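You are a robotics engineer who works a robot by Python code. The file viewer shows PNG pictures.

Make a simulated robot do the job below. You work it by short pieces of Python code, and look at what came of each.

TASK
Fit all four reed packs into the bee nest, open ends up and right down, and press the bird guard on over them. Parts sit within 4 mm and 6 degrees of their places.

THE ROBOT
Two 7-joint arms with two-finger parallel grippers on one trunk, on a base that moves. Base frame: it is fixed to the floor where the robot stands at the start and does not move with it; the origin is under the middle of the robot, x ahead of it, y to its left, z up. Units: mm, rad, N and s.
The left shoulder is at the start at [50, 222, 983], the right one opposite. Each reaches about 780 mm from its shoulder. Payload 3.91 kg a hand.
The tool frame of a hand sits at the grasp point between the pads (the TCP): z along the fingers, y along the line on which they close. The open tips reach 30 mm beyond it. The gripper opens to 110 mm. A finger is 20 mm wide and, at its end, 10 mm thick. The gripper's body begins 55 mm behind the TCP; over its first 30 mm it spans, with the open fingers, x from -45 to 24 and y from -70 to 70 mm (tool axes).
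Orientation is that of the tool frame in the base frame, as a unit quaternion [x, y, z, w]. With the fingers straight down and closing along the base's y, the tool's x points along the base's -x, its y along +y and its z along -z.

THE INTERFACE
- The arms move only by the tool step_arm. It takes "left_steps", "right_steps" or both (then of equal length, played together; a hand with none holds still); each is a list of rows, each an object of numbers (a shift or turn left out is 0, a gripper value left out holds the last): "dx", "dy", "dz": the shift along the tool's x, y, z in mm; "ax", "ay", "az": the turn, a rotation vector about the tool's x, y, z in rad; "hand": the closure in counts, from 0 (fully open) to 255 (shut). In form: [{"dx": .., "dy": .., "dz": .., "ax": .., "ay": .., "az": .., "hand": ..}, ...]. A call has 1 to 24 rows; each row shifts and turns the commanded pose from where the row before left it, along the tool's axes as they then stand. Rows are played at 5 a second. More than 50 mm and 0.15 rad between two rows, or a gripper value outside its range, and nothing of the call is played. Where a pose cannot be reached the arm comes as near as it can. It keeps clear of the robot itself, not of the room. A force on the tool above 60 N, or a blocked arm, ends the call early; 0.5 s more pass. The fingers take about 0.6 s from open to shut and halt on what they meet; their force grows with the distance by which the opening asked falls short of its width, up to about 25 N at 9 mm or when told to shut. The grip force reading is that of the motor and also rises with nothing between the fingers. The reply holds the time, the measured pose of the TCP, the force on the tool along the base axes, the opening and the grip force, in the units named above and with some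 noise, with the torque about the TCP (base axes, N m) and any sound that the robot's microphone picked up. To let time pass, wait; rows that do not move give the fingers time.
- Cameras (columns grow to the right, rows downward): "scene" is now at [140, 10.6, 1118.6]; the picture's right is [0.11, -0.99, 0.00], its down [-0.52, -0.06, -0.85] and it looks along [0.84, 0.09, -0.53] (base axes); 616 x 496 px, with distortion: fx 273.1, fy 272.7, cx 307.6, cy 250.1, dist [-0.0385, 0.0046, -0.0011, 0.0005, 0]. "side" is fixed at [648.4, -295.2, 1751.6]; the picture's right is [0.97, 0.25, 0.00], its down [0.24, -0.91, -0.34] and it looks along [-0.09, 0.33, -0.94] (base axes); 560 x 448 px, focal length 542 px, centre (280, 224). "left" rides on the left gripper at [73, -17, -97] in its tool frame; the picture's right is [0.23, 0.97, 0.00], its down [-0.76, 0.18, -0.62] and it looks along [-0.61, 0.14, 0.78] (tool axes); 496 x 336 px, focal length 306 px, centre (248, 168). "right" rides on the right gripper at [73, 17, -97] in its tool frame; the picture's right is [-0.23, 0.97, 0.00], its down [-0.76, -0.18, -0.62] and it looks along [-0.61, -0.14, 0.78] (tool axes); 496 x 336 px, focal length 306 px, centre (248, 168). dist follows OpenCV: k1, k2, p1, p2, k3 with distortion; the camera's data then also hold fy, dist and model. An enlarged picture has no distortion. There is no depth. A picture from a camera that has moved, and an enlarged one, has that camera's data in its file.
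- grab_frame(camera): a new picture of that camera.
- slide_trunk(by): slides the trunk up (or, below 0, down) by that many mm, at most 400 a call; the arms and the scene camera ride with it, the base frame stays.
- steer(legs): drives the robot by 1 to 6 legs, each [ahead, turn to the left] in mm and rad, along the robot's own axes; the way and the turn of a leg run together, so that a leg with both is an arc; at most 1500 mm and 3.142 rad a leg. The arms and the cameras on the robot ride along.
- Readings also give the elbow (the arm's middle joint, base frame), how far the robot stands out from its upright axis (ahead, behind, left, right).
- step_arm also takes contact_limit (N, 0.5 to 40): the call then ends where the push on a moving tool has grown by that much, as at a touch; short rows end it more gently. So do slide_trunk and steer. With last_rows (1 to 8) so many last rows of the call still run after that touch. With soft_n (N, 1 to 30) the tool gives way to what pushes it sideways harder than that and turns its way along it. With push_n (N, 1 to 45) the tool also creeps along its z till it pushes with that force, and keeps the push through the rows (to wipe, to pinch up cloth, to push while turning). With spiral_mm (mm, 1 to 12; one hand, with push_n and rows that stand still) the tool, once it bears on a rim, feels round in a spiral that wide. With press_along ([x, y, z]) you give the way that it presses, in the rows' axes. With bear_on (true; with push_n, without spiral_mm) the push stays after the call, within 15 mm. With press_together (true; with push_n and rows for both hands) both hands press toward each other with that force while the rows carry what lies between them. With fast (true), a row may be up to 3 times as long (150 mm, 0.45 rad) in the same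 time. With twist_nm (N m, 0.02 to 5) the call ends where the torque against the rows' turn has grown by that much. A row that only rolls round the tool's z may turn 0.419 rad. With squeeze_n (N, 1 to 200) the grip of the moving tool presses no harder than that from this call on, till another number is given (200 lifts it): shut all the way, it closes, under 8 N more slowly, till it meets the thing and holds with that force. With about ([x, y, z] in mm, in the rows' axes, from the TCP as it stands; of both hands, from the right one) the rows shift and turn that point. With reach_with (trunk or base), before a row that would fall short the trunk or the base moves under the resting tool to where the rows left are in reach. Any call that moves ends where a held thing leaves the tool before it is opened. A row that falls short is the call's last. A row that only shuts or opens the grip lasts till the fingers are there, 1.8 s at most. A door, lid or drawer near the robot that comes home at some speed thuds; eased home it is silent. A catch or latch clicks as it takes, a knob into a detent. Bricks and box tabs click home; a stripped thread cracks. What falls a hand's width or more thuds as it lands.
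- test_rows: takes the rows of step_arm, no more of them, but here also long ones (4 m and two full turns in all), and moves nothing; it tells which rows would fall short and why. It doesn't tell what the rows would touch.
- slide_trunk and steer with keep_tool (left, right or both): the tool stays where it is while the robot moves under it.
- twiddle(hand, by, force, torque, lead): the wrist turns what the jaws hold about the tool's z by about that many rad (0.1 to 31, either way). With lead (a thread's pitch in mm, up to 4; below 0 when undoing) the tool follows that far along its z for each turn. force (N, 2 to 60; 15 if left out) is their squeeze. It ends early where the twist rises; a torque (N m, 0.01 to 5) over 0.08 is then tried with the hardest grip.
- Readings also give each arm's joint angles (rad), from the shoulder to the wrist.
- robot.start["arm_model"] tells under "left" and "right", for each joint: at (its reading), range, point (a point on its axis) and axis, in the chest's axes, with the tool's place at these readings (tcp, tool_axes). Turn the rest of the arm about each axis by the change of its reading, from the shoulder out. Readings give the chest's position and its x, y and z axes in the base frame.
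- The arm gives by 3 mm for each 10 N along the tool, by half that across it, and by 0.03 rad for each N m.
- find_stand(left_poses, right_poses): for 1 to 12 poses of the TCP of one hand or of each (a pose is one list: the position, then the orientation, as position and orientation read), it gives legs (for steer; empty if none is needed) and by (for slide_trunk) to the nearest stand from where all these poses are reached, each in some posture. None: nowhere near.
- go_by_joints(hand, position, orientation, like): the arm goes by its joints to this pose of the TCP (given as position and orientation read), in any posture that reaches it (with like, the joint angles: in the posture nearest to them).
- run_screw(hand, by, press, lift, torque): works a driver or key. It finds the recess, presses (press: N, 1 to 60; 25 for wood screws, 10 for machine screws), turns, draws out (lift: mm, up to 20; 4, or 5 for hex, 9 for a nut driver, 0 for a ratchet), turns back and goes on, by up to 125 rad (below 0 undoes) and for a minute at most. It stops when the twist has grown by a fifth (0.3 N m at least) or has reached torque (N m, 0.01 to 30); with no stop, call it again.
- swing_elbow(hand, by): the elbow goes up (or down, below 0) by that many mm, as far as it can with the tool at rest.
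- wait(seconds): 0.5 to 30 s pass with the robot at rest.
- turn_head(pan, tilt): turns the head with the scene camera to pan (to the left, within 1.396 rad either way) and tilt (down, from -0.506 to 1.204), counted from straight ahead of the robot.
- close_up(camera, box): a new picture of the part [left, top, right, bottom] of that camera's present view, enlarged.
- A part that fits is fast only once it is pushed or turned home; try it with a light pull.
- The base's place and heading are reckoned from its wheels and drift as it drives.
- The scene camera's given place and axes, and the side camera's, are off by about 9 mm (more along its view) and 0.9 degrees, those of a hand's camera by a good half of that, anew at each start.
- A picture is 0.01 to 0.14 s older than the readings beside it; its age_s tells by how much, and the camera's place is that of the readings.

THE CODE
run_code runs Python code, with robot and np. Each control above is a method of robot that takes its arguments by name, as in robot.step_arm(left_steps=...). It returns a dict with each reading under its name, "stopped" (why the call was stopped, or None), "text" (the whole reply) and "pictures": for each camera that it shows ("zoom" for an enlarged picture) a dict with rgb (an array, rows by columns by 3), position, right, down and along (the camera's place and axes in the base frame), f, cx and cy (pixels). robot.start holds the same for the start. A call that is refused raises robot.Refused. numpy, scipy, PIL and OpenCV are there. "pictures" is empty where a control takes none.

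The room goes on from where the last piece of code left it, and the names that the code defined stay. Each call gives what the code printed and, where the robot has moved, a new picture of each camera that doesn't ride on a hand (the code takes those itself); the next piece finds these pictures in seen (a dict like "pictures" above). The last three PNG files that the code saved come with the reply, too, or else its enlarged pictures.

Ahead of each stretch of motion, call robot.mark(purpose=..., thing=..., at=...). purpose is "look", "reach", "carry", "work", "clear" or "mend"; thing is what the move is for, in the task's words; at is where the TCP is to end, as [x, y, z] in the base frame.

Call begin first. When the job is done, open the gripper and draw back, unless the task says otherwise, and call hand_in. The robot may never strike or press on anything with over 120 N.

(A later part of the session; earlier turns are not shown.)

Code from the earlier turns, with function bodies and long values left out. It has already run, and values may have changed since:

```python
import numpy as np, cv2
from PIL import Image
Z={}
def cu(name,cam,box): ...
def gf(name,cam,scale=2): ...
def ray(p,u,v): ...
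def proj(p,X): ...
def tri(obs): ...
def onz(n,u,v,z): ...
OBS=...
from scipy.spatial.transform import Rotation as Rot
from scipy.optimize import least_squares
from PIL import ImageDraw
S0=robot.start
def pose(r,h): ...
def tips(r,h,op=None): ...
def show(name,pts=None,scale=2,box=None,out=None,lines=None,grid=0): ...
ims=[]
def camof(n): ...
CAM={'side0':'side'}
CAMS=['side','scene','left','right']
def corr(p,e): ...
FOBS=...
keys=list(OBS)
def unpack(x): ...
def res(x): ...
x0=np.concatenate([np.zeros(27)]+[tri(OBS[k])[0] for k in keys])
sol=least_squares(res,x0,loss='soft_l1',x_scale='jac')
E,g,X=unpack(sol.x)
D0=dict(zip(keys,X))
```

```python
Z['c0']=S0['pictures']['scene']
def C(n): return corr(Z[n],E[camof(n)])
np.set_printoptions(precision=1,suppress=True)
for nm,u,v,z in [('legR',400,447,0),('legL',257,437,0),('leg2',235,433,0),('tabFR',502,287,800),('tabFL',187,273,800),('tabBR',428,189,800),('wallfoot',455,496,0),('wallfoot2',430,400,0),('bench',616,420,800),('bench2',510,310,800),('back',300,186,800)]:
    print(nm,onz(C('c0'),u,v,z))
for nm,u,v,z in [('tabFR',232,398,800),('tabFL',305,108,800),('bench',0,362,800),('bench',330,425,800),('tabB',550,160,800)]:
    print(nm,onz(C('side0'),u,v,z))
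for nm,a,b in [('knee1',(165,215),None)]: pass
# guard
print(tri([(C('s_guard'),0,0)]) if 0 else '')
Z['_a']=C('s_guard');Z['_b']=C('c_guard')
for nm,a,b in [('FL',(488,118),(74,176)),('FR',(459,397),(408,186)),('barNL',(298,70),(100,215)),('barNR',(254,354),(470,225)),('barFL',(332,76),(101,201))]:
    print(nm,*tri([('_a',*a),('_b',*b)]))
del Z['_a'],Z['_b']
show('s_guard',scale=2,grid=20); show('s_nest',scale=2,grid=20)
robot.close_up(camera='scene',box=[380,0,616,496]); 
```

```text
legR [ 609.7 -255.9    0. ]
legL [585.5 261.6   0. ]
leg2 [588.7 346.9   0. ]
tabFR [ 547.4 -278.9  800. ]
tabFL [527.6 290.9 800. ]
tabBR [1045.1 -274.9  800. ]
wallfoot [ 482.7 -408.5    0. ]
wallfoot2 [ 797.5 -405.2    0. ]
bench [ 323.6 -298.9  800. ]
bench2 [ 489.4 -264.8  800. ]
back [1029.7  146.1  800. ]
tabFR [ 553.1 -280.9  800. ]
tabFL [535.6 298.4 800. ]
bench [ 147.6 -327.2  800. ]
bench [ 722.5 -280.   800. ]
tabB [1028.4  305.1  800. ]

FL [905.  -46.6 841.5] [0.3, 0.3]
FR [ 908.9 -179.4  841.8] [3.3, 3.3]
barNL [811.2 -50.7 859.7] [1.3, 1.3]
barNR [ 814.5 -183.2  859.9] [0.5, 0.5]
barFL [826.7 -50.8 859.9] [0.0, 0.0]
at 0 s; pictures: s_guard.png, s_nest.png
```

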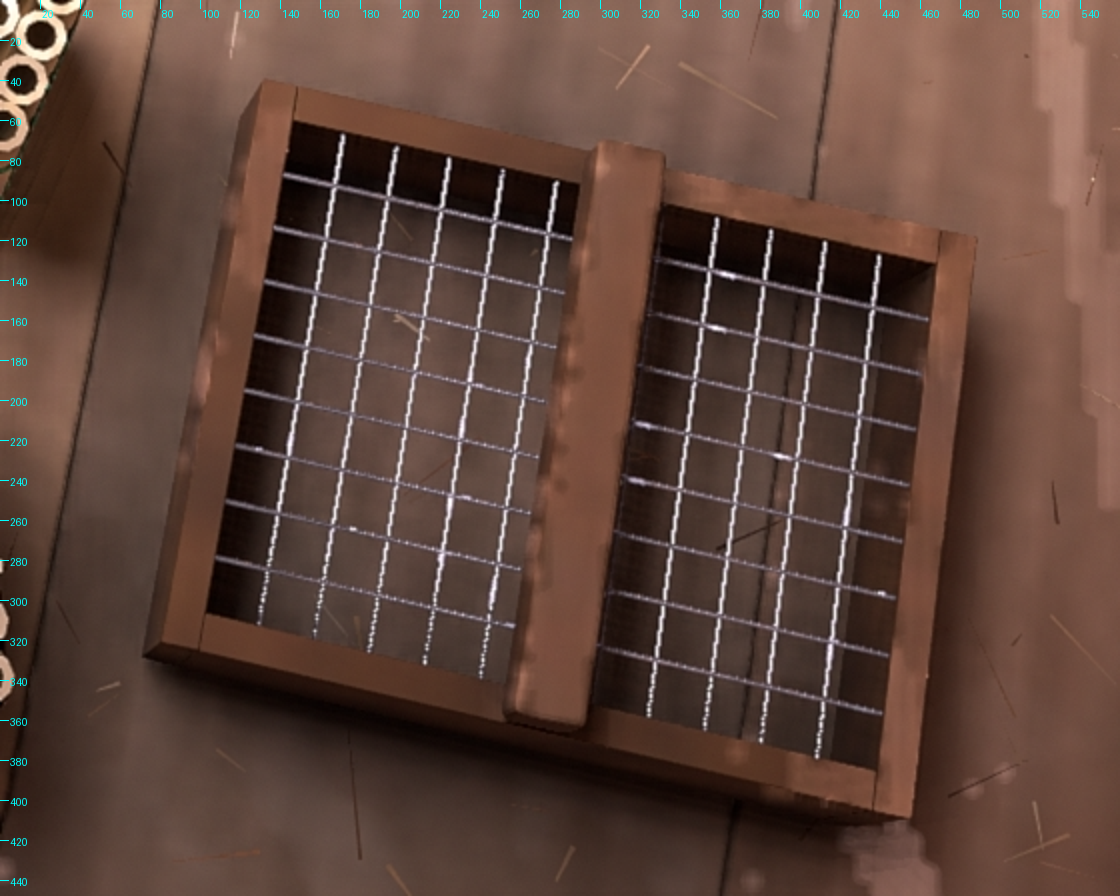

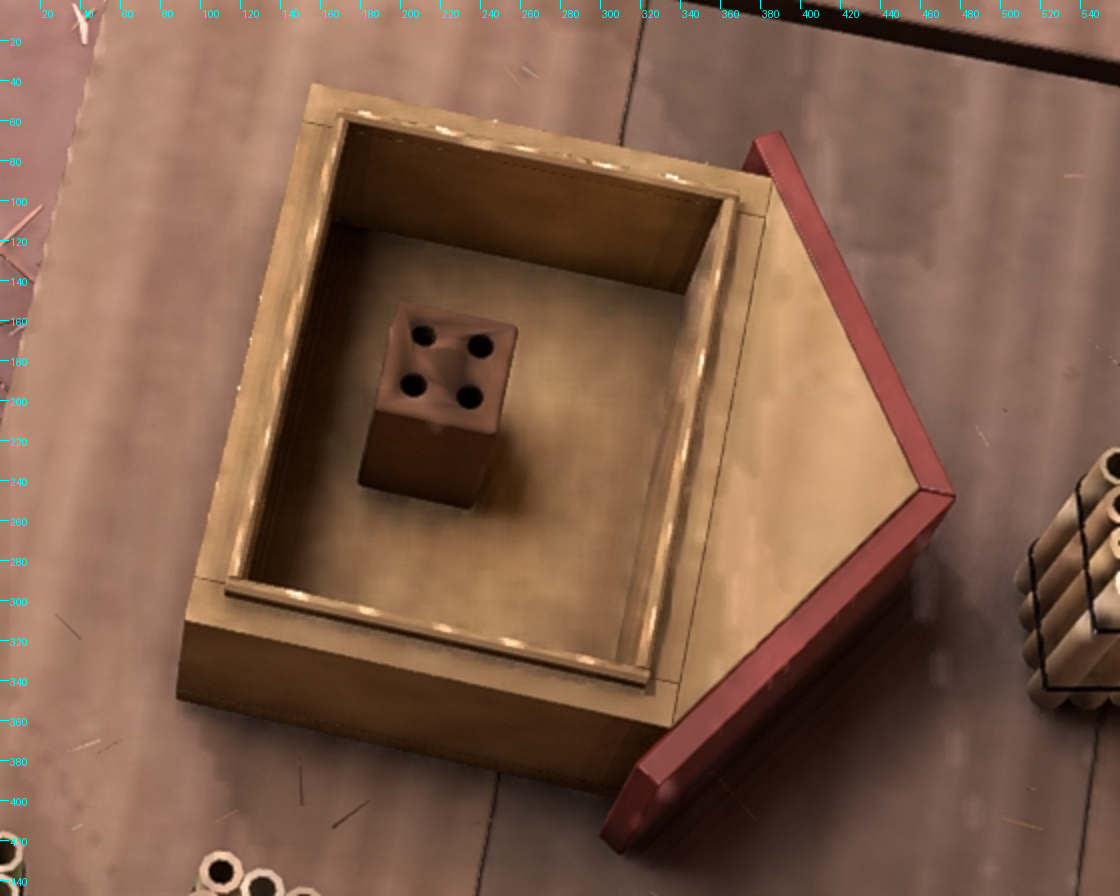

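```python
def Rdown(yaw_deg):
    return Rot.from_euler('z',yaw_deg,degrees=True).as_matrix()@np.diag([-1.,1,-1])
def q(yaw): return Rot.from_matrix(Rdown(yaw)).as_quat().tolist()
def ps(x,y,z,yaw): return [x,y,z]+q(yaw)
RP=[ps(580,-82,898,-81),ps(634,150,1000,-88.6),ps(634,150,905,-88.6),ps(671,-181,898,-72),ps(687,170,1000,1.4),ps(687,170,905,1.4),ps(656,-64,898,-9),ps(662,80,905,1.4),ps(820,-117,875,-88.6),ps(820,-117,960,-88.6),ps(676,122,990,1.4)]
LP=[ps(890,130,898,15),ps(890,130,1000,15),ps(707,99,1000,-88.6),ps(707,99,905,-88.6)]
r=robot.find_stand(left_poses=LP,right_poses=RP);print(r['text'])
LP2=[ps(890,130,898,15),ps(890,130,1000,15),ps(707,99,1000,91.4),ps(707,99,905,91.4)]
r=robot.find_stand(left_poses=LP2,right_poses=RP);print(r['text'])
r=robot.find_stand(right_poses=RP);print(r['text'])
for z in (200,400,500,600): print(z,onz(C('side0'),172,210,z),onz(C('side0'),140,295,z),onz(C('side0'),62,328,z),onz(C('side0'),320,445,z+200))
```

```text
legs: [[0.0, 0.244], [309.2, 0.0], [0.0, -0.506]]
by: 100.0
legs: [[0.0, 0.244], [309.2, 0.0], [0.0, -0.506]]
by: 100.0
legs: [[0.0, 0.244], [309.2, 0.0], [0.0, -0.244]]
by: 100.0
200 [154.2 211.7 200. ] [149.8 -66.1 200. ] [ -34.2 -214.3  200. ] [ 740.4 -322.4  400. ]
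400 [217.7 146.8 400. ] [213.9 -95.4 400. ] [  53.5 -224.6  400. ] [ 727.  -318.3  600. ]
500 [249.5 114.3 500. ] [ 246. -110.  500.] [  97.3 -229.7  500. ] [ 720.3 -316.3  700. ]
600 [281.2  81.8 600. ] [ 278.  -124.7  600. ] [ 141.2 -234.9  600. ] [ 713.6 -314.2  800. ]
at 0 s; pictures: scene, side
```

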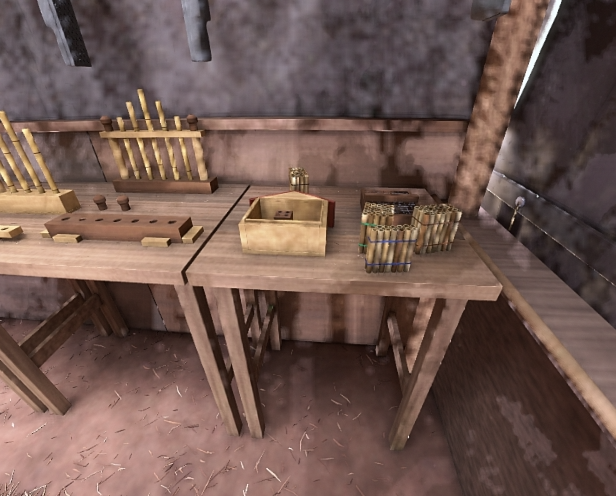

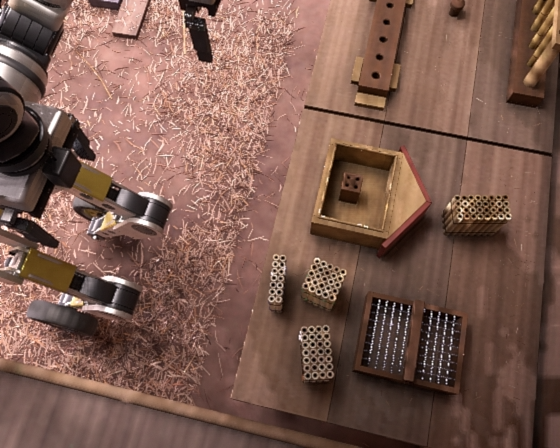

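```python
AM=S0['arm_model']
def fk(h,qj):
    m=AM[h]; R=np.eye(3); t=np.zeros(3); pts=[]
    for i in range(7):
        a=np.array(m['axis'][i]);a/=np.linalg.norm(a); p=np.array(m['point'][i])
        pts.append(R@p+t)
        Ri=Rot.from_rotvec(a*(qj[i]-m['at'][i])).as_matrix()
        t=R@(p-Ri@p)+t; R=R@Ri
    return R@np.array(m['tcp'])+t, R@np.array(m['tool_axes']).T, np.array(pts)
def ik(h,P,R,q0,w=0.02):
    lo,hi=np.array(AM[h]['range']).T; mid=(lo+hi)/2
    def f(qj):
        p,r,_=fk(h,qj)
        return np.concatenate([p-P,300*Rot.from_matrix(r@R.T).as_rotvec(),w*10*((qj-mid)/((hi-lo)/2))**4])
    s=least_squares(f,np.clip(q0,lo+.01,hi-.01),bounds=(lo,hi))
    return s.x,np.linalg.norm(s.fun[:6]),np.min(np.minimum(s.x-lo,hi-s.x))
np.set_printoptions(precision=2,suppress=True)
for base in ([300,0,1083],[300,75,1083],[340,0,1083]):
    print(base)
    for h,L in (('right',RP),('left',LP+LP2[2:])):
        for p in L:
            qq,e,m=ik(h,np.array(p[:3])-base,Rot.from_quat(p[3:]).as_matrix(),np.array(S0[h+'_joint angles']))
            print(h,p[:3],qq,round(e,1),round(m,2),(fk(h,qq)[2][3]+base).round(0))
for p in RP: print(p[:3],robot.find_stand(right_poses=[p])['text'].replace('\n',' '))
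for p in LP+LP2[2:]: print(p[:3],robot.find_stand(left_poses=[p])['text'].replace('\n',' '))
```

```text
[300, 0, 1083]
right [580, -82, 898] [ 1.82  0.56 -1.79  2.32 -1.47  1.37  0.  ] 0.0 0.19 [ 605. -364. 1144.]
right [634, 150, 1000] [ 2.03 -0.22 -1.67  1.36 -1.09  1.48 -0.06] 0.0 0.18 [ 607. -137. 1207.]
right [634, 150, 905] [ 1.74 -0.22 -1.69  1.43 -1.39  1.44  0.04] 0.0 0.18 [ 632. -137. 1128.]
right [671, -181, 898] [ 1.77  0.89 -1.78  2.11 -1.49  1.46 -0.68] 0.0 0.4 [ 550. -441. 1119.]
right [687, 170, 1000] [ 1.95 -0.33 -1.67  1.04 -1.15  1.57 -1.82] 0.0 0.07 [ 606. -107. 1183.]
right [687, 170, 905] [ 1.69 -0.31 -1.67  1.12 -1.41  1.5  -1.74] 0.0 0.09 [ 625. -111. 1113.]
right [656, -64, 898] [ 1.79  0.49 -1.79  2.02 -1.44  1.38 -1.49] 0.0 0.49 [ 616. -345. 1139.]
right [662, 80, 905] [ 1.78  0.01 -1.75  1.61 -1.36  1.39 -1.6 ] 0.0 0.41 [ 642. -204. 1142.]
right [820, -117, 875] [ 1.66  0.43 -1.77  1.35 -1.46  1.43 -0.69] 0.0 0.58 [ 628. -329. 1103.]
right [820, -117, 960] [ 1.87  0.41 -1.83  1.33 -1.27  1.51 -0.73] 0.0 0.5 [ 619. -324. 1162.]
right [676, 122, 990] [ 1.98 -0.14 -1.71  1.34 -1.13  1.49 -1.73] 0.0 0.26 [ 619. -161. 1196.]
left [890, 130, 898] [ 1.65  0.25 -1.74  0.87 -1.41  1.51 -2.27] 0.0 0.5 [ 642.  278. 1103.]
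left [890, 130, 1000] [ 1.86  0.2  -1.82  0.77 -1.24  1.64 -2.34] 0.0 0.36 [ 635.  262. 1162.]
left [707, 99, 1000] [ 1.5   0.45 -1.11  1.99 -1.49  2.01 -3.  ] 71.6 0.0 [ 625.  336. 1074.]
left [707, 99, 905] [ 1.8   0.52 -1.8   2.08 -1.57  1.41 -3.  ] 72.0 0.0 [ 612.  353. 1139.]
left [707, 99, 1000] [ 2.07  0.55 -1.82  1.81 -1.16  1.49 -0.35] 0.0 0.51 [ 585.  360. 1204.]
left [707, 99, 905] [ 1.79  0.57 -1.8   1.88 -1.42  1.42 -0.27] 0.0 0.59 [ 606.  366. 1136.]
[300, 75, 1083]
right [580, -82, 898] [ 1.8   0.89 -1.78  2.44 -1.51  1.44 -0.2 ] 0.0 0.07 [ 548. -367. 1124.]
right [634, 150, 1000] [ 2.07  0.03 -1.71  1.66 -1.07  1.42 -0.04] 0.0 0.43 [ 612. -136. 1224.]
right [634, 150, 905] [ 1.8   0.02 -1.75  1.73 -1.36  1.37  0.07] 0.0 0.42 [ 641. -134. 1148.]
right [671, -181, 898] [ 1.74  1.13 -1.75  2.11 -1.52  1.51 -0.91] 0.0 0.4 [ 493. -408. 1104.]
right [687, 170, 1000] [ 2.01 -0.06 -1.73  1.39 -1.1   1.48 -1.77] 0.0 0.34 [ 619. -110. 1206.]
right [687, 170, 905] [ 1.76 -0.05 -1.74  1.46 -1.37  1.42 -1.69] 0.0 0.35 [ 642. -112. 1134.]
right [656, -64, 898] [ 1.78  0.76 -1.79  2.14 -1.48  1.43 -1.63] 0.0 0.38 [ 575. -338. 1127.]
right [662, 80, 905] [ 1.81  0.25 -1.78  1.84 -1.38  1.37 -1.62] 0.0 0.64 [ 636. -202. 1149.]
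right [820, -117, 875] [ 1.66  0.62 -1.76  1.41 -1.48  1.44 -0.81] 0.0 0.57 [ 603. -304. 1101.]
right [820, -117, 960] [ 1.88  0.6  -1.84  1.39 -1.3   1.53 -0.85] 0.0 0.48 [ 596. -299. 1157.]
right [676, 122, 990] [ 2.02  0.11 -1.75  1.61 -1.12  1.44 -1.73] 0.0 0.51 [ 620. -160. 1210.]
left [890, 130, 898] [ 1.63  0.03 -1.71  0.68 -1.42  1.53 -2.24] 0.0 0.43 [ 648.  287. 1098.]
left [890, 130, 1000] [ 1.82 -0.04 -1.77  0.54 -1.26  1.68 -2.32] 0.0 0.33 [ 638.  267. 1153.]
left [707, 99, 1000] [ 1.5   0.24 -1.13  1.83 -1.56  2.01 -3.  ] 55.6 0.0 [ 643.  351. 1072.]
left [707, 99, 905] [ 1.68  0.33 -1.66  1.9  -1.57  1.5  -3.  ] 54.8 0.0 [ 637.  374. 1113.]
left [707, 99, 1000] [ 2.05  0.31 -1.8   1.67 -1.12  1.46 -0.26] 0.0 0.55 [ 609.  370. 1213.]
left [707, 99, 905] [ 1.79  0.33 -1.79  1.74 -1.38  1.39 -0.17] 0.0 0.62 [ 632.  374. 1143.]
[340, 0, 1083]
right [580, -82, 898] [ 1.84  0.53 -1.78  2.45 -1.48  1.35  0.16] 0.0 0.06 [ 648. -355. 1151.]
right [634, 150, 1000] [ 2.07 -0.22 -1.64  1.49 -1.07  1.44  0.06] 0.0 0.18 [ 642. -137. 1218.]
right [634, 150, 905] [ 1.76 -0.23 -1.68  1.56 -1.39  1.43  0.17] 0.0 0.17 [ 670. -134. 1133.]
right [671, -181, 898] [ 1.78  0.95 -1.78  2.27 -1.51  1.46 -0.58] 0.0 0.25 [ 577. -452. 1118.]
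right [687, 170, 1000] [ 2.   -0.3  -1.66  1.22 -1.11  1.52 -1.68] 0.0 0.1 [ 644. -115. 1196.]
right [687, 170, 905] [ 1.71 -0.29 -1.67  1.29 -1.4   1.47 -1.6 ] 0.0 0.11 [ 667. -117. 1119.]
right [656, -64, 898] [ 1.81  0.5  -1.79  2.17 -1.45  1.37 -1.35] 0.0 0.35 [ 654. -347. 1143.]
right [662, 80, 905] [ 1.8   0.   -1.74  1.75 -1.37  1.37 -1.46] 0.0 0.4 [ 680. -203. 1149.]
right [820, -117, 875] [ 1.68  0.52 -1.78  1.57 -1.48  1.42 -0.56] 0.0 0.59 [ 658. -352. 1107.]
right [820, -117, 960] [ 1.91  0.5  -1.83  1.54 -1.27  1.49 -0.6 ] 0.0 0.52 [ 647. -348. 1168.]
right [676, 122, 990] [ 2.01 -0.13 -1.69  1.49 -1.11  1.45 -1.6 ] 0.0 0.27 [ 655. -165. 1207.]
left [890, 130, 898] [ 1.69  0.39 -1.77  1.18 -1.41  1.47 -2.1 ] 0.0 0.53 [ 671.  317. 1113.]
left [890, 130, 1000] [ 1.93  0.35 -1.85  1.1  -1.21  1.59 -2.16] 0.0 0.42 [ 661.  305. 1177.]
left [707, 99, 1000] [ 1.49  0.48 -1.09  2.07 -1.44  2.01 -3.  ] 43.7 0.0 [ 662.  345. 1071.]
left [707, 99, 905] [ 1.68  0.57 -1.65  2.16 -1.57  1.53 -3.  ] 48.8 0.0 [ 650.  365. 1110.]
left [707, 99, 1000] [ 2.09  0.59 -1.8   1.97 -1.14  1.48 -0.24] 0.0 0.53 [ 615.  372. 1208.]
left [707, 99, 905] [ 1.81  0.61 -1.79  2.04 -1.43  1.41 -0.15] 0.0 0.47 [ 639.  376. 1139.]
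[580, -82, 898] legs: [[0.0, 0.785], [106.1, 0.0], [0.0, -0.785]] by: 0.0
[634, 150, 1000] legs: [[0.0, 0.588], [270.4, 0.0], [0.0, -0.588]] by: 0.0
[634, 150, 905] legs: [[0.0, 0.588], [270.4, 0.0], [0.0, -0.588]] by: 0.0
[671, -181, 898] legs: [[225.0, 0.0]] by: 0.0
[687, 170, 1000] legs: [[0.0, 0.785], [318.2, 0.0], [0.0, -0.785]] by: 100.0
[687, 170, 905] legs: [[0.0, 0.785], [318.2, 0.0], [0.0, -0.785]] by: 0.0
[656, -64, 898] legs: [[0.0, 0.785], [212.1, 0.0], [0.0, -0.785]] by: 0.0
[662, 80, 905] legs: [[0.0, 0.321], [237.2, 0.0], [0.0, -0.321]] by: 0.0
[820, -117, 875] legs: [[0.0, 0.244], [309.2, 0.0], [0.0, -0.244]] by: 100.0
[820, -117, 960] legs: [[300.0, 0.0], [0.0, 0.262]] by: 0.0
[676, 122, 990] legs: [[0.0, 0.244], [309.2, 0.0], [0.0, -0.244]] by: 0.0
[890, 130, 898] legs: [[300.0, 0.0], [0.0, -0.524]] by: 0.0
[890, 130, 1000] legs: [[300.0, 0.0], [0.0, -0.524]] by: 100.0
[707, 99, 1000] legs: [[225.0, 0.0]] by: 100.0
[707, 99, 905] legs: [[225.0, 0.0]] by: 0.0
[707, 99, 1000] legs: [[225.0, 0.0]] by: 100.0
[707, 99, 905] legs: [[225.0, 0.0]] by: 0.0
at 0 s; pictures: scene, side
```

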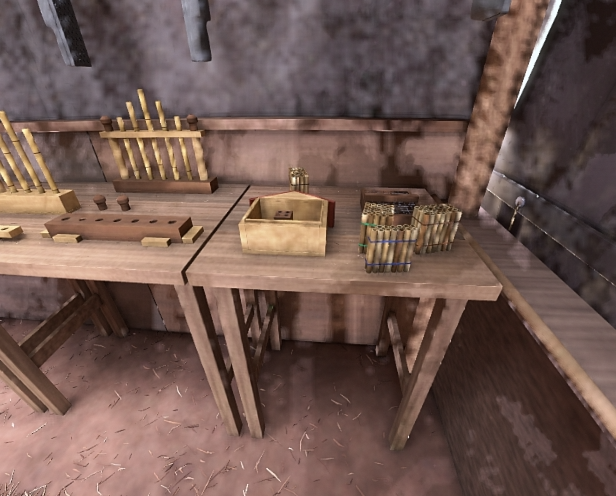

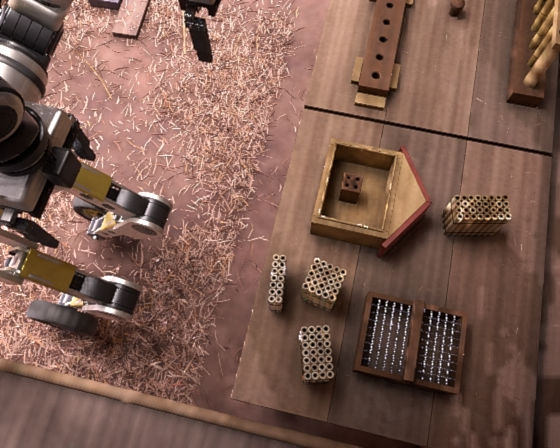

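```python
def tri2(obs):
    A=np.zeros((3,3));b=np.zeros(3);R=[]
    for n,u,v in obs:
        o,d=ray(C(n),u,v);M=np.eye(3)-np.outer(d,d);A+=M;b+=M@o;R.append((o,d))
    X=np.linalg.solve(A,b)
    return X,[round(float(np.linalg.norm(np.cross(X-o,d))),1) for o,d in R]
print('hook',tri2([('c0',519,202),('r0',30,120)]))
print('hookend',tri2([('c0',511,224),('r0',52,87)]))
# ledge lines: planes through camera and two image points
def plane(n,a,b):
    o,d1=ray(C(n),*a);_,d2=ray(C(n),*b);nn=np.cross(d1,d2);nn/=np.linalg.norm(nn);return nn,nn@o
for nm,A,B in [('ledge front',plane('c0',(510,310),(616,420)),plane('side0',(0,362),(320,445))),('ledge back',plane('c0',(482,208),(616,325)),plane('r0',(0,15),(177,252)))]:
    for x in (200,500,800):
        print(nm,np.linalg.solve(np.array([A[0],B[0],[1,0,0]]),[A[1],B[1],x]))
```

```text
hook (array([ 326.17, -167.2 , 1074.86]), [70.0, 70.0])
hookend (array([ 319.58, -164.05, 1054.31]), [66.9, 66.9])
ledge front [ 200.   -326.02  798.52]
ledge front [ 500.   -320.22  749.24]
ledge front [ 800.   -314.42  699.97]
ledge back [ 200.   -464.39  773.46]
ledge back [ 500.   -434.15  783.27]
ledge back [ 800.   -403.9   793.07]
at 0 s; pictures: none, as the robot has not moved
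```

```python
print('hookend',tri2([('c0',511,224),('r0',163.5,248)]))
cu('c_wall','scene',[440,0,616,330]);cu('r_wall','right',[0,0,240,280]);
show('c_wall',scale=2,grid=50);show('r_wall',scale=2,grid=50)
```

```text
hookend (array([ 805.1 , -421.05,  800.31]), [1.7, 1.7])
c_wall (500, 616, 3) {'position': array([ 140. ,   10.6, 1118.6]), 'right': array([ 0.11, -0.99,  0.  ]), 'down': array([-0.52, -0.06, -0.85]), 'along': array([ 0.84,  0.09, -0.53]), 'f': 389.7, 'cx': 139.2, 'cy': 380.0, 'age_s': 0.045}
r_wall (336, 496, 3) {'position': array([ 248.2,  -93.9, 1261.4]), 'right': array([0.23, 0.97, 0.  ]), 'down': array([ 0.76, -0.18,  0.62]), 'along': array([ 0.61, -0.14, -0.78]), 'f': 367.0, 'cx': 297.6, 'cy': 201.6, 'age_s': 0.023}
at 0 s; pictures: c_wall.png, r_wall.png
```

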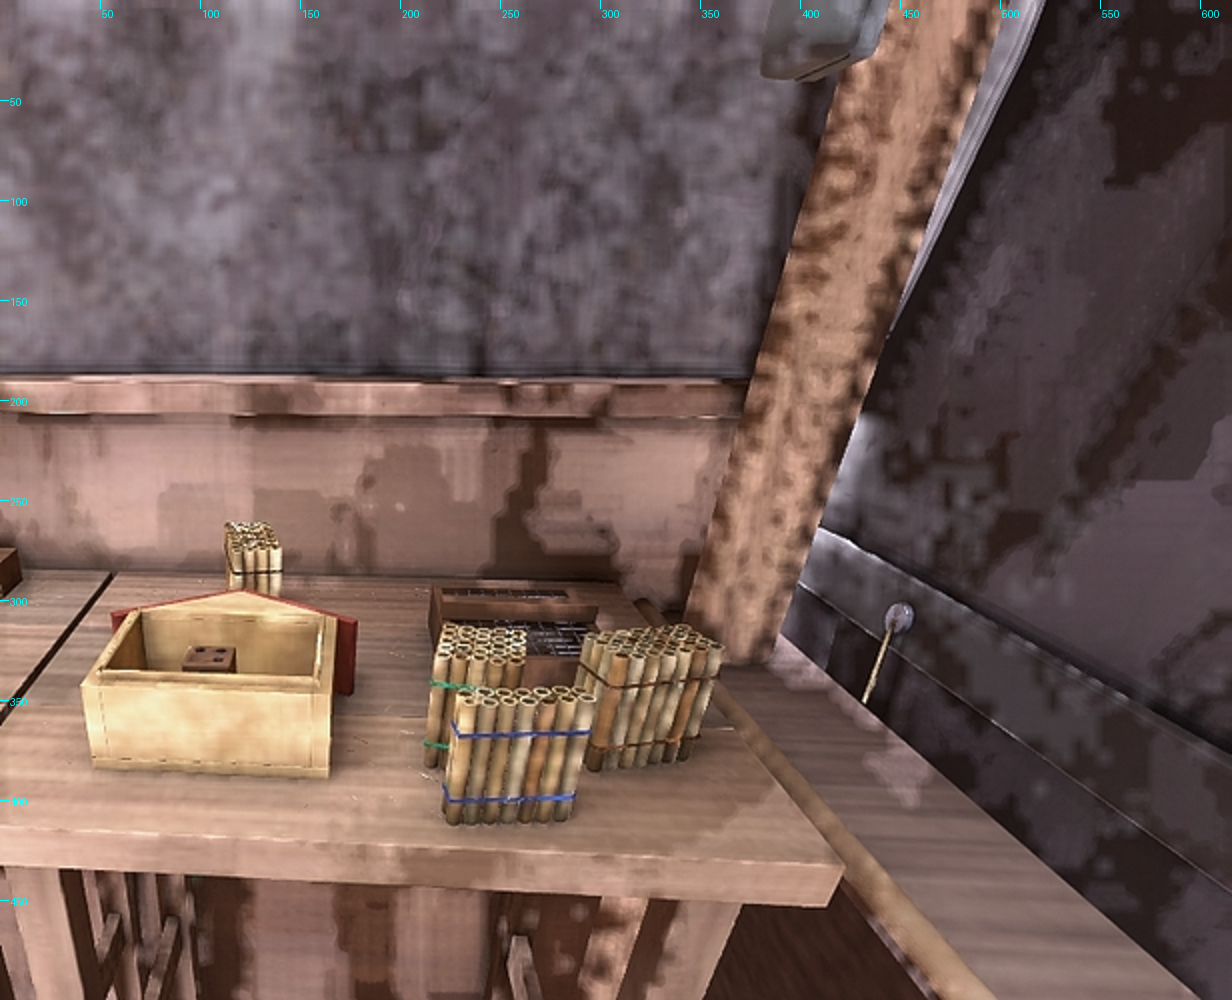

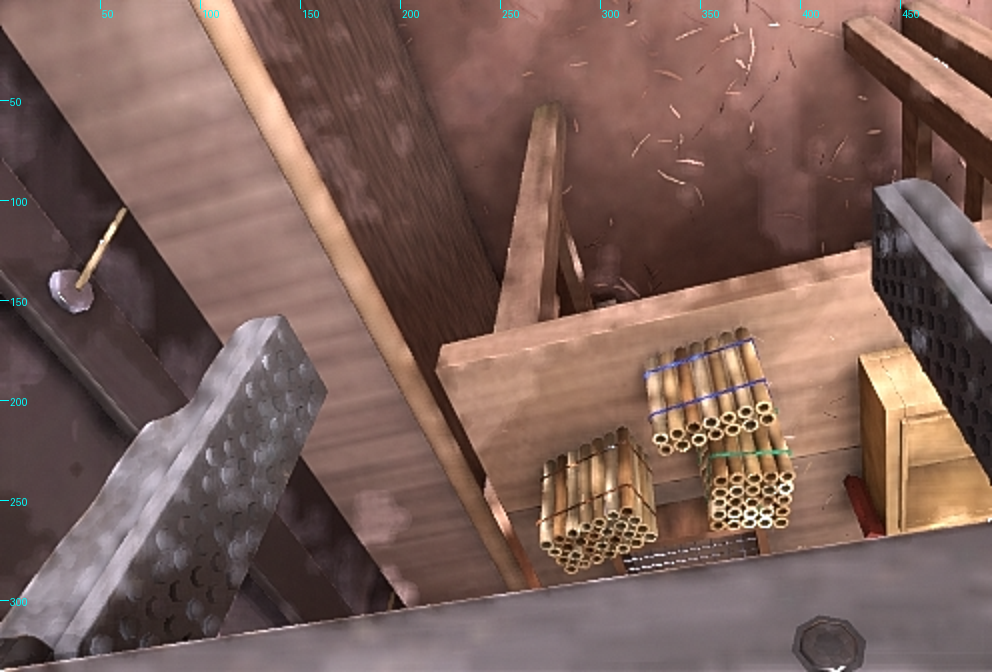

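```python
def arcs(legs):
    x=y=h=0
    for L,a in legs:
        x+=L/a*(np.sin(h+a)-np.sin(h)); y+=-L/a*(np.cos(h+a)-np.cos(h)); h+=a
    return x,y,h
legs=[[165,0.53],[165,-0.62]]
print(arcs(legs))
robot.mark(purpose='reach',thing='reed packs',at=[625,-60,1265])
r=robot.slide_trunk(by=100);print(r['text'])
r=robot.steer(legs=legs);print(r['text'])
robot.mark(purpose='look',thing='bee nest',at=list(map(float,r['right_position'])))
r=robot.turn_head(pan=-0.05,tilt=1.0);print(r['text'])
S1=r
```

```text
(np.float64(315.83941150634746), np.float64(78.14493265892573), -0.08999999999999997)
t: 1.8
left_position: [420.1, 200.4, 1252.7]
left_orientation: [-0.001, 1.0, 0.0, 0.0]
left_contact_force: [0.0, 0.1, -0.5]
left_ft_torque: [0.01, -0.02, 0.0]
left_opening: 110.0
left_grasp_force: 0.0
left_joint angles: [2.564, 0.464, -2.005, 1.121, -0.806, 2.011, -2.506]
left_elbow: [208.3, 339.9, 1308.9]
right_position: [323.3, -110.3, 1263.5]
right_orientation: [0.0, 1.0, 0.001, 0.0]
right_contact_force: [0.4, -0.4, -0.1]
right_ft_torque: [-0.01, 0.02, 0.01]
right_opening: 110.4
right_grasp_force: 0.2
right_joint angles: [2.587, 0.442, -1.695, 1.396, -0.677, 2.009, -2.035]
right_elbow: [199.1, -332.9, 1317.3]
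trunk travel left (down, up): [-325.0, 157.0]
robot x, y, heading: [-1.6, 1.1, 0.007]
stands out: [469.0, 293.0, 412.0, 397.0]
chest position: [0.3, 0.6, 1083.7]
chest axes: [[1.0, 0.0, -0.0002], [0.0, 1.0, 0.0001], [0.0002, -0.0001, 1.0]]
head pan, tilt: [0.106, 0.555]
t: 5.6
left_position: [755.7, 238.9, 1252.0]
left_orientation: [0.044, 0.999, 0.0, -0.001]
left_contact_force: [-0.2, 0.1, 0.6]
left_ft_torque: [-0.02, 0.01, 0.0]
left_opening: 110.0
left_grasp_force: 0.0
left_joint angles: [2.564, 0.466, -2.002, 1.122, -0.808, 2.011, -2.505]
left_elbow: [553.1, 397.1, 1306.0]
right_position: [630.8, -61.9, 1265.5]
right_orientation: [0.045, 0.999, 0.001, 0.0]
right_contact_force: [0.0, 0.4, -0.5]
right_ft_torque: [0.04, 0.02, -0.03]
right_opening: 110.4
right_grasp_force: 0.1
right_joint angles: [2.587, 0.44, -1.691, 1.393, -0.677, 2.012, -2.035]
right_elbow: [485.9, -270.3, 1319.3]
trunk travel left (down, up): [-325.0, 158.0]
robot x, y, heading: [320.1, 79.1, -0.091]
stands out: [468.0, 293.0, 412.0, 397.0]
chest position: [318.8, 77.0, 1082.2]
chest axes: [[0.9961, -0.0882, -0.0003], [0.0882, 0.9961, 0.0001], [0.0003, -0.0001, 1.0]]
head pan, tilt: [0.106, 0.555]
t: 6.9
left_position: [755.8, 238.8, 1252.2]
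left_orientation: [0.044, 0.999, 0.0, -0.001]
left_contact_force: [-0.7, 0.4, 0.1]
left_ft_torque: [0.05, 0.01, -0.01]
left_opening: 110.0
left_grasp_force: 0.1
left_joint angles: [2.564, 0.466, -2.002, 1.122, -0.808, 2.011, -2.505]
left_elbow: [553.1, 397.1, 1306.0]
right_position: [630.8, -61.9, 1265.5]
right_orientation: [0.045, 0.999, 0.0, 0.0]
right_contact_force: [0.6, -0.4, -0.1]
right_ft_torque: [-0.01, -0.05, -0.01]
right_opening: 110.4
right_grasp_force: 0.0
right_joint angles: [2.587, 0.44, -1.691, 1.393, -0.677, 2.012, -2.035]
right_elbow: [485.9, -270.3, 1319.3]
trunk travel left (down, up): [-325.0, 158.0]
robot x, y, heading: [320.4, 79.1, -0.091]
stands out: [468.0, 293.0, 412.0, 397.0]
chest position: [318.8, 77.0, 1082.2]
chest axes: [[0.9961, -0.0886, 0.0], [0.0886, 0.9961, 0.0], [0.0, 0.0, 1.0]]
head pan, tilt: [-0.051, 1.0]
at 7 s; pictures: scene, side
```

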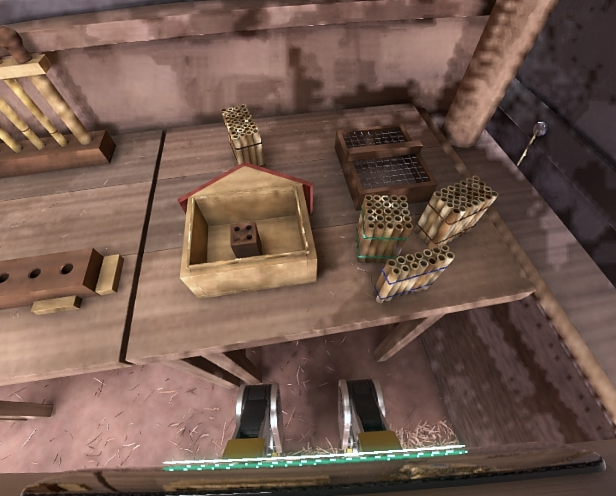

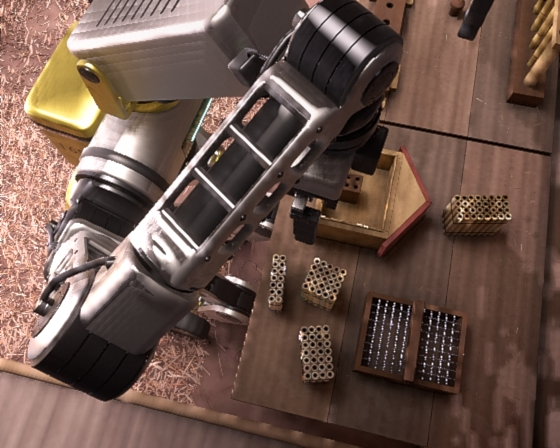

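```python
RD={}
def cu(name,cam,box,quiet=True):
    r=robot.close_up(camera=cam,box=[int(round(b)) for b in box])
    p=r['pictures']['zoom']; Z[name]=p; CAM[name]=cam
    Image.fromarray(p['rgb']).save(name+'.png')
    return p
def gf(name,cam,scale=2):
    r=robot.grab_frame(camera=cam)
    p=r['pictures'][cam]; Z[name]=p; CAM[name]=cam; RD[name]=r
    im=Image.fromarray(p['rgb'])
    im.resize((im.width*scale,im.height*scale),Image.LANCZOS).save(name+'.png')
    return p
cu('c1_nest','scene',[165,155,330,305]);
gf('r1','right');gf('l1','left');
print(RD['r1'].keys())
print({a:np.array(b).tolist() for a,b in Z['r1'].items() if a!='rgb'})
print({a:np.array(b).tolist() for a,b in Z['c1_nest'].items() if a!='rgb'})
```

```text
dict_keys(['stopped', 'text', 'taken', 'pictures'])
{'position': [557.4, -39.7, 1361.0], 'right': [0.3135, 0.9496, -0.0002], 'down': [0.7435, -0.2453, 0.6221], 'along': [0.5907, -0.1951, -0.783], 'f': 305.9, 'cx': 248.0, 'cy': 168.0, 'age_s': 0.039}
{'position': [434.7, 61.9, 1178.3], 'right': [-0.1394, -0.9902, 0.0], 'down': [-0.8336, 0.1173, -0.5397], 'along': [0.5344, -0.0752, -0.8419], 'f': 897.2, 'cx': 508.8, 'cy': 317.2, 'age_s': 0.028}
at 7 s; pictures: c1_nest.png, r1.png, l1.png
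```

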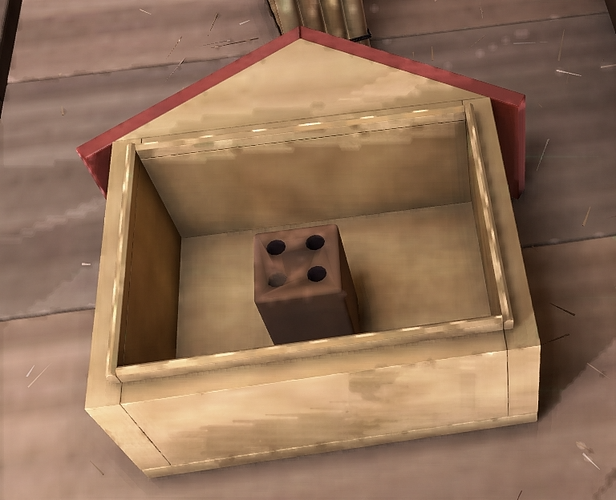

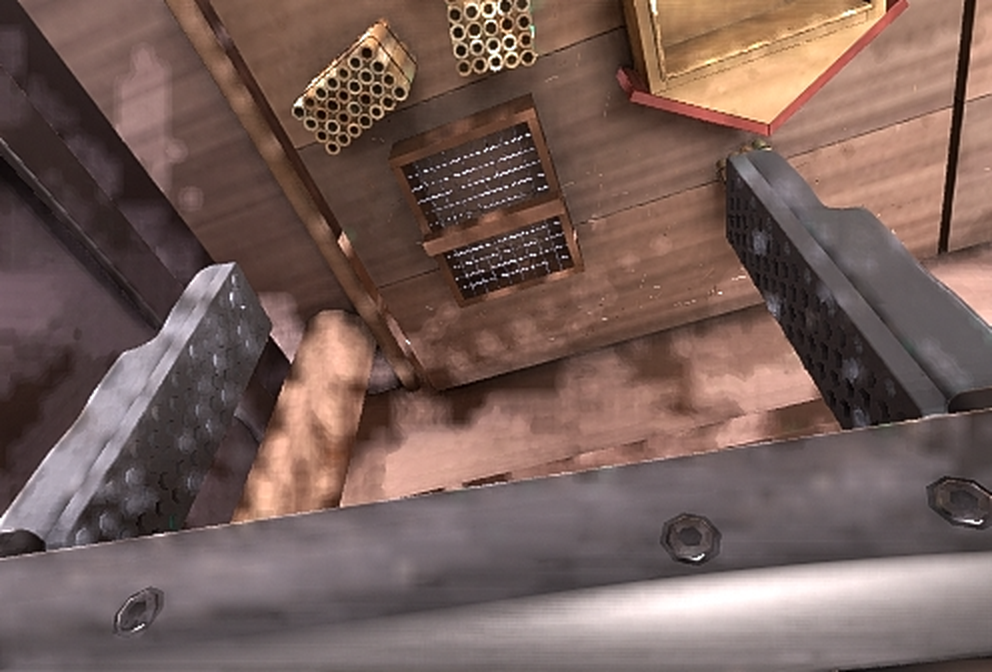

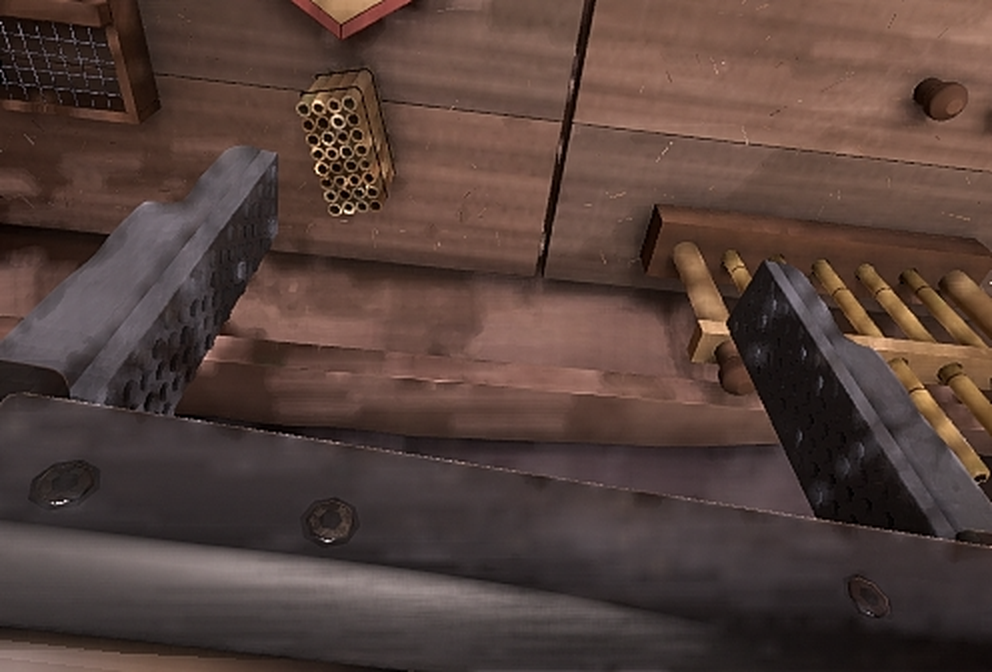

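```python
cu('c1_blue','scene',[365,235,465,310]);cu('c1_gr','scene',[350,165,505,270]);cu('c1_k','scene',[200,95,290,175]);cu('c1_guard','scene',[325,110,445,215])
cu('r1_packs','right',[135,0,285,100]);cu('r1_guard','right',[170,40,330,160]);cu('r1_nest','right',[300,0,460,108]);cu('l1_k','left',[110,0,250,115]);cu('l1_guard','left',[0,0,110,75])
def mosaic(names,out,cols=2,pts=None):
    ims=[]
    for n in names:
        show(n,None if pts is None else proj(C(n),pts),scale=1,out='_t'); ims.append(Image.open('_t.png').copy())
    w=max(i.width for i in ims);h=max(i.height for i in ims);rows=(len(ims)+cols-1)//cols
    M=Image.new('RGB',(w*cols,h*rows))
    for i,im in enumerate(ims): M.paste(im,((i%cols)*w,(i//cols)*h))
    M.save(out+'.png')
P0=np.array(list(D0.values()))
mosaic(['c1_blue','c1_gr','c1_k','c1_guard'],'m1',pts=P0)
mosaic(['r1_packs','r1_guard','r1_nest','l1_k'],'m2',pts=P0)
show('c1_nest',proj(C('c1_nest'),P0),scale=2,grid=20)
```

```text
at 7 s; pictures: _t.png, m2.png, c1_nest.png
```

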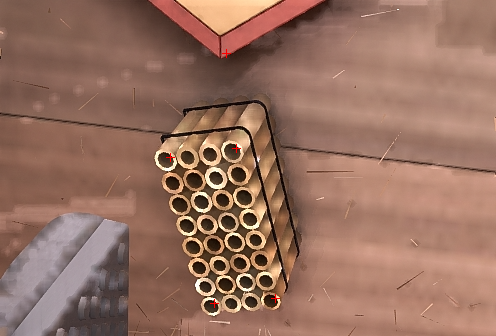

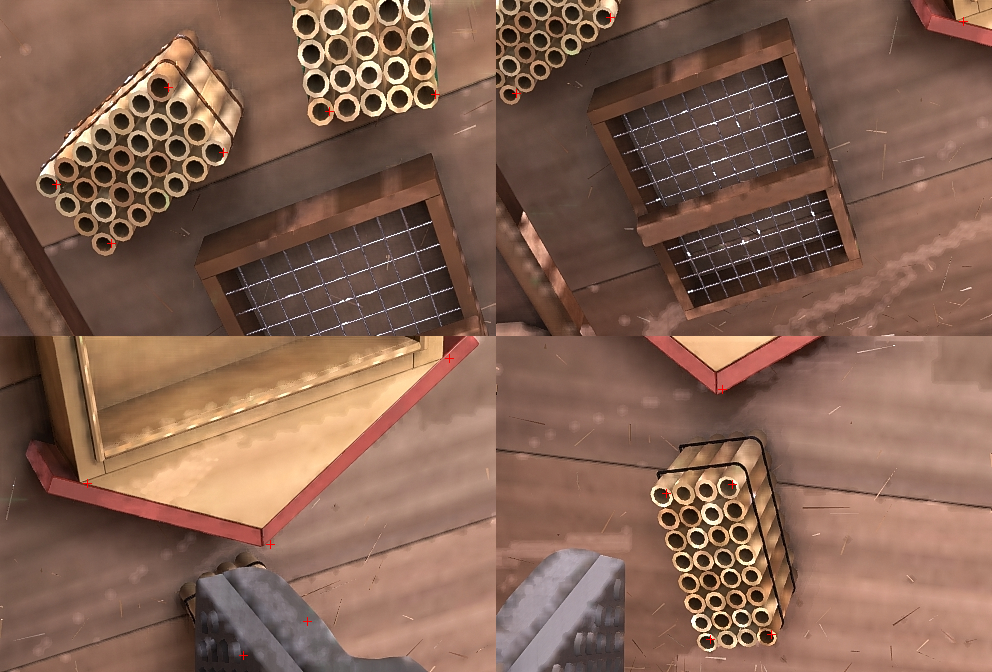

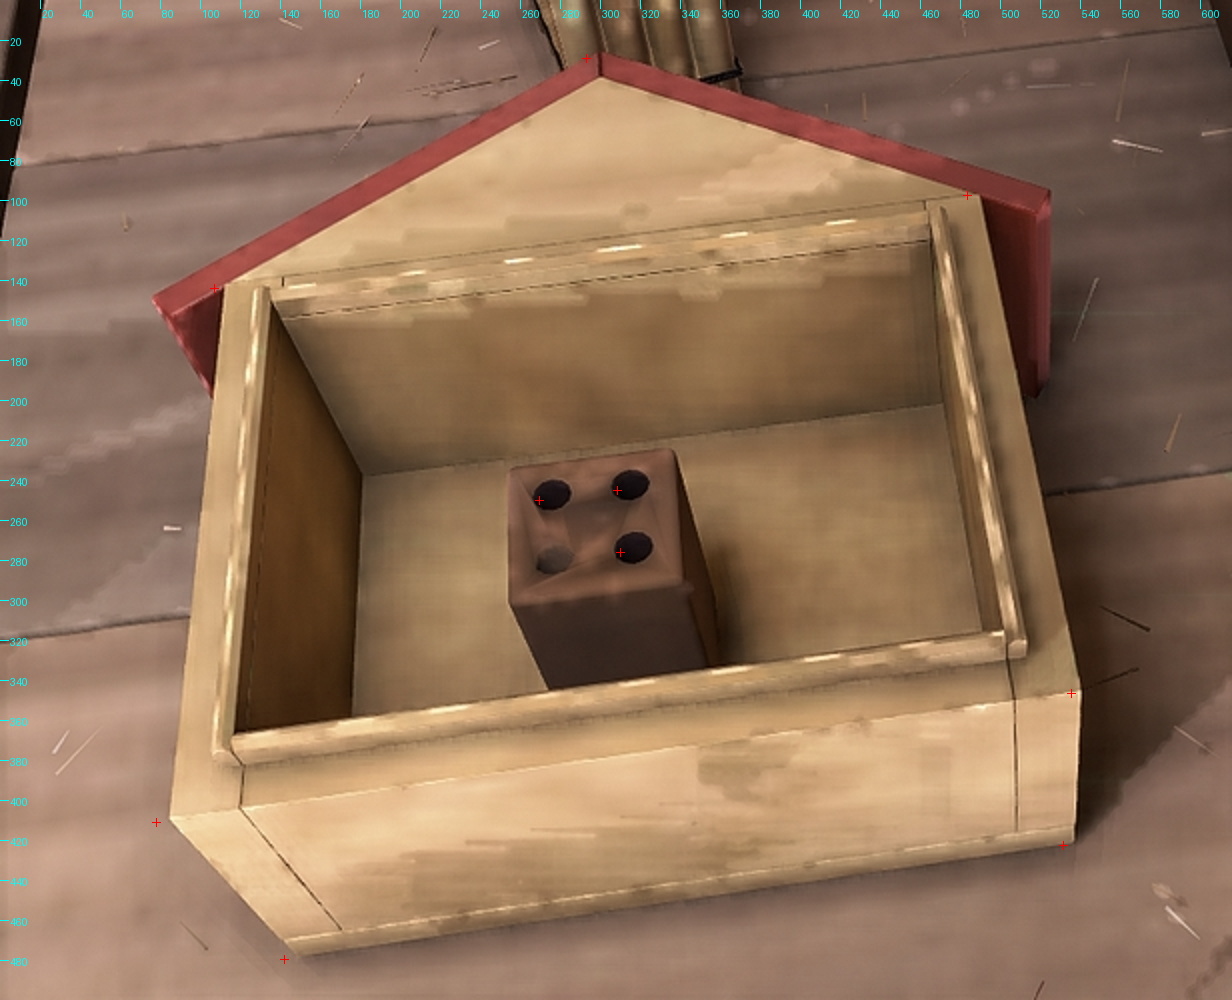

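```python
from scipy import ndimage as ndi
def R2(a): a=np.radians(a); return np.array([[np.cos(a),-np.sin(a),0],[np.sin(a),np.cos(a),0],[0,0,1]])
PK={'blue':(2,7),'green':(5,5),'brown':(4,7),'black':(8,4)}   # count along own x, y
def grid(k,pitch=12.):
    a,b=PK[k]; return np.array([[(i-(a-1)/2)*pitch,(j-(b-1)/2)*pitch,0] for i in range(a) for j in range(b)])
def rectify(p,org,R,hx,hy,res=0.2):
    xs=np.arange(-hx,hx+1e-6,res);ys=np.arange(-hy,hy+1e-6,res)
    G=np.stack(list(np.meshgrid(xs,ys))+[np.zeros((len(ys),len(xs)))],-1)
    uv=proj(p,G@R.T+org).astype(np.float32)-0.5
    im=cv2.remap(p['rgb'],uv[...,0],uv[...,1],cv2.INTER_CUBIC,borderValue=(0,0,0))
    h,w=p['rgb'].shape[:2]
    ok=(uv[...,0]>0)&(uv[...,0]<w-1)&(uv[...,1]>0)&(uv[...,1]<h-1)
    return im,ok,xs,ys
def ringk(res):
    n=int(6.2/res); y,x=np.mgrid[-n:n+1,-n:n+1]*res; rr=np.hypot(x,y)
    a=((rr>3.9)&(rr<5.6)).astype(float); b=((rr<3.6)&(rr>1.5)).astype(float)
    return ndi.gaussian_filter(a/a.sum()-b/b.sum(),1)
def reeds(p,k,org,R,search=4.5,pitch=11.8,res=0.2,thr=0.25):
    g=grid(k,pitch); hx=np.abs(g[:,0]).max()+14; hy=np.abs(g[:,1]).max()+14
    im,ok,xs,ys=rectify(p,org,R,hx,hy,res)
    L=np.log(im.astype(float).mean(2)+25); Sx=cv2.filter2D(L,-1,ringk(res))
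    ok=ndi.minimum_filter(ok,size=int(12/res)); Sx[~ok]=0
    ix=np.round((g[:,0]-xs[0])/res).astype(int); iy=np.round((g[:,1]-ys[0])/res).astype(int)
    n=int(search/res); T=sum(Sx[j-n:j+n+1,i-n:i+n+1] for i,j in zip(ix,iy))
    dj,di=np.unravel_index(T.argmax(),T.shape); di-=n; dj-=n
    out=[];m=int(1.6/res)
    for t,(i,j) in enumerate(zip(ix+di,iy+dj)):
        W=Sx[j-m:j+m+1,i-m:i+m+1]; b,a=np.unravel_index(W.argmax(),W.shape)
        if W.max()<thr or min(a,b)==0 or max(a,b)==2*m or not ok[j-m:j+m+1,i-m:i+m+1].all(): continue
        fx=0.5*(W[b,a-1]-W[b,a+1])/(W[b,a-1]-2*W[b,a]+W[b,a+1]); fy=0.5*(W[b-1,a]-W[b+1,a])/(W[b-1,a]-2*W[b,a]+W[b+1,a])
        loc=np.array([xs[i-m+a]+fx*res,ys[j-m+b]+fy*res,0]); out.append((t,*proj(p,R@loc+org)))
    return np.array(out).reshape(-1,3)
def ctr(pre): return np.mean([D0[pre+s] for s in('NL','NR','FL','FR')],0)
PP={'blue':np.array([*((D0['bNL']+D0['bFR'])/2)[:2],8.8]),'green':np.array([*ctr('g')[:2],-9.5]),'brown':np.array([*ctr('r')[:2],18.3]),'black':np.array([*ctr('k')[:2],14.8])}
ROBS=[]
for n,ks,dr in [('s_packs',['blue','green','brown'],0),('s_p4',['black'],0),('c_packs',['blue','green','brown'],0),('r_packs',['blue','green','brown'],0),
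   ('c1_blue',['blue'],1),('c1_gr',['green','brown'],1),('c1_k',['black'],1),('r1_packs',['green','brown'],1),('l1_k',['black'],1)]:
    for k in ks:
        org=np.array([PP[k][0]+.7*dr,PP[k][1]-3*dr,889]); o=reeds(C(n),k,org,R2(PP[k][2]))
        W=np.array([onz(C(n),u,v,889) for _,u,v in o]); g=grid(k,1)[o[:,0].astype(int)]
        A=np.linalg.lstsq(np.c_[g[:,:2],np.ones(len(g))],W[:,:2],rcond=None)[0]
        print(n,k,len(o),A[2],np.linalg.norm(A[:2],axis=1),np.degrees(np.arctan2([A[0,1],-A[1,0]],[A[0,0],A[1,1]])),np.std(np.c_[g[:,:2],np.ones(len(g))]@A-W[:,:2],0))
        ROBS.append((n,k,o))
ims=[]
for n in ['c1_blue','c1_gr','c1_k','c1_guard']:
    pts=[o[:,1:] for m,k,o in ROBS if m==n]
    show(n,np.vstack(pts) if pts else None,scale=1,out='_t');ims.append(np.array(Image.open('_t.png')))
Image.fromarray(np.vstack([np.hstack(ims[:2]),np.hstack(ims[2:])])).save('m1.png')
```

```text
s_packs blue 14 [580.32 -82.43] [11.14 11.75] [9.03 8.99] [0.06 0.12]
s_packs green 25 [655.96 -64.25] [11.64 11.61] [-9.52 -9.75] [0.02 0.14]
s_packs brown 28 [ 671.6  -181.72] [11.55 11.76] [18.42 18.4 ] [0.02 0.07]
s_p4 black 32 [890.08 129.46] [11.78 11.57] [14.87 14.95] [0.15 0.27]
c_packs blue 11 [578.75 -82.33] [11.91 11.78] [7.43 9.12] [0.72 0.2 ]
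c_packs green 17 [653.84 -63.99] [11.87 11.61] [-9.6  -9.14] [0.78 0.13]
c_packs brown 21 [ 669.5  -181.04] [11.8  11.67] [17.54 18.26] [0.83 0.33]
r_packs blue 14 [580.47 -81.93] [11.17 11.81] [8.99 9.26] [0.41 0.06]
r_packs green 25 [656.13 -63.61] [11.79 11.65] [-9.5  -9.01] [0.59 0.06]
r_packs brown 28 [ 671.84 -181.32] [11.53 11.73] [18.65 18.07] [0.54 0.12]
c1_blue blue 14 [580.3  -85.09] [11.38 11.81] [8.78 9.2 ] [0.24 0.23]
c1_gr green 25 [656.17 -66.93] [11.77 11.7 ] [-9.88 -9.25] [0.4  0.25]
c1_gr brown 28 [ 671.62 -184.29] [11.59 11.65] [18.64 18.25] [0.37 0.43]
c1_k black 30 [890.92 127.  ] [11.67 11.63] [15.05 15.57] [0.74 0.11]
r1_packs green 16 [654.97 -67.52] [11.68 11.66] [-9.71 -9.66] [0.12 0.04]
r1_packs brown 28 [ 670.54 -185.06] [11.59 11.73] [18.54 18.4 ] [0.1  0.15]
l1_k black 32 [891.63 127.7 ] [11.76 11.55] [14.99 14.86] [0.25 0.12]
at 7 s; pictures: _t.png, m1.png
```

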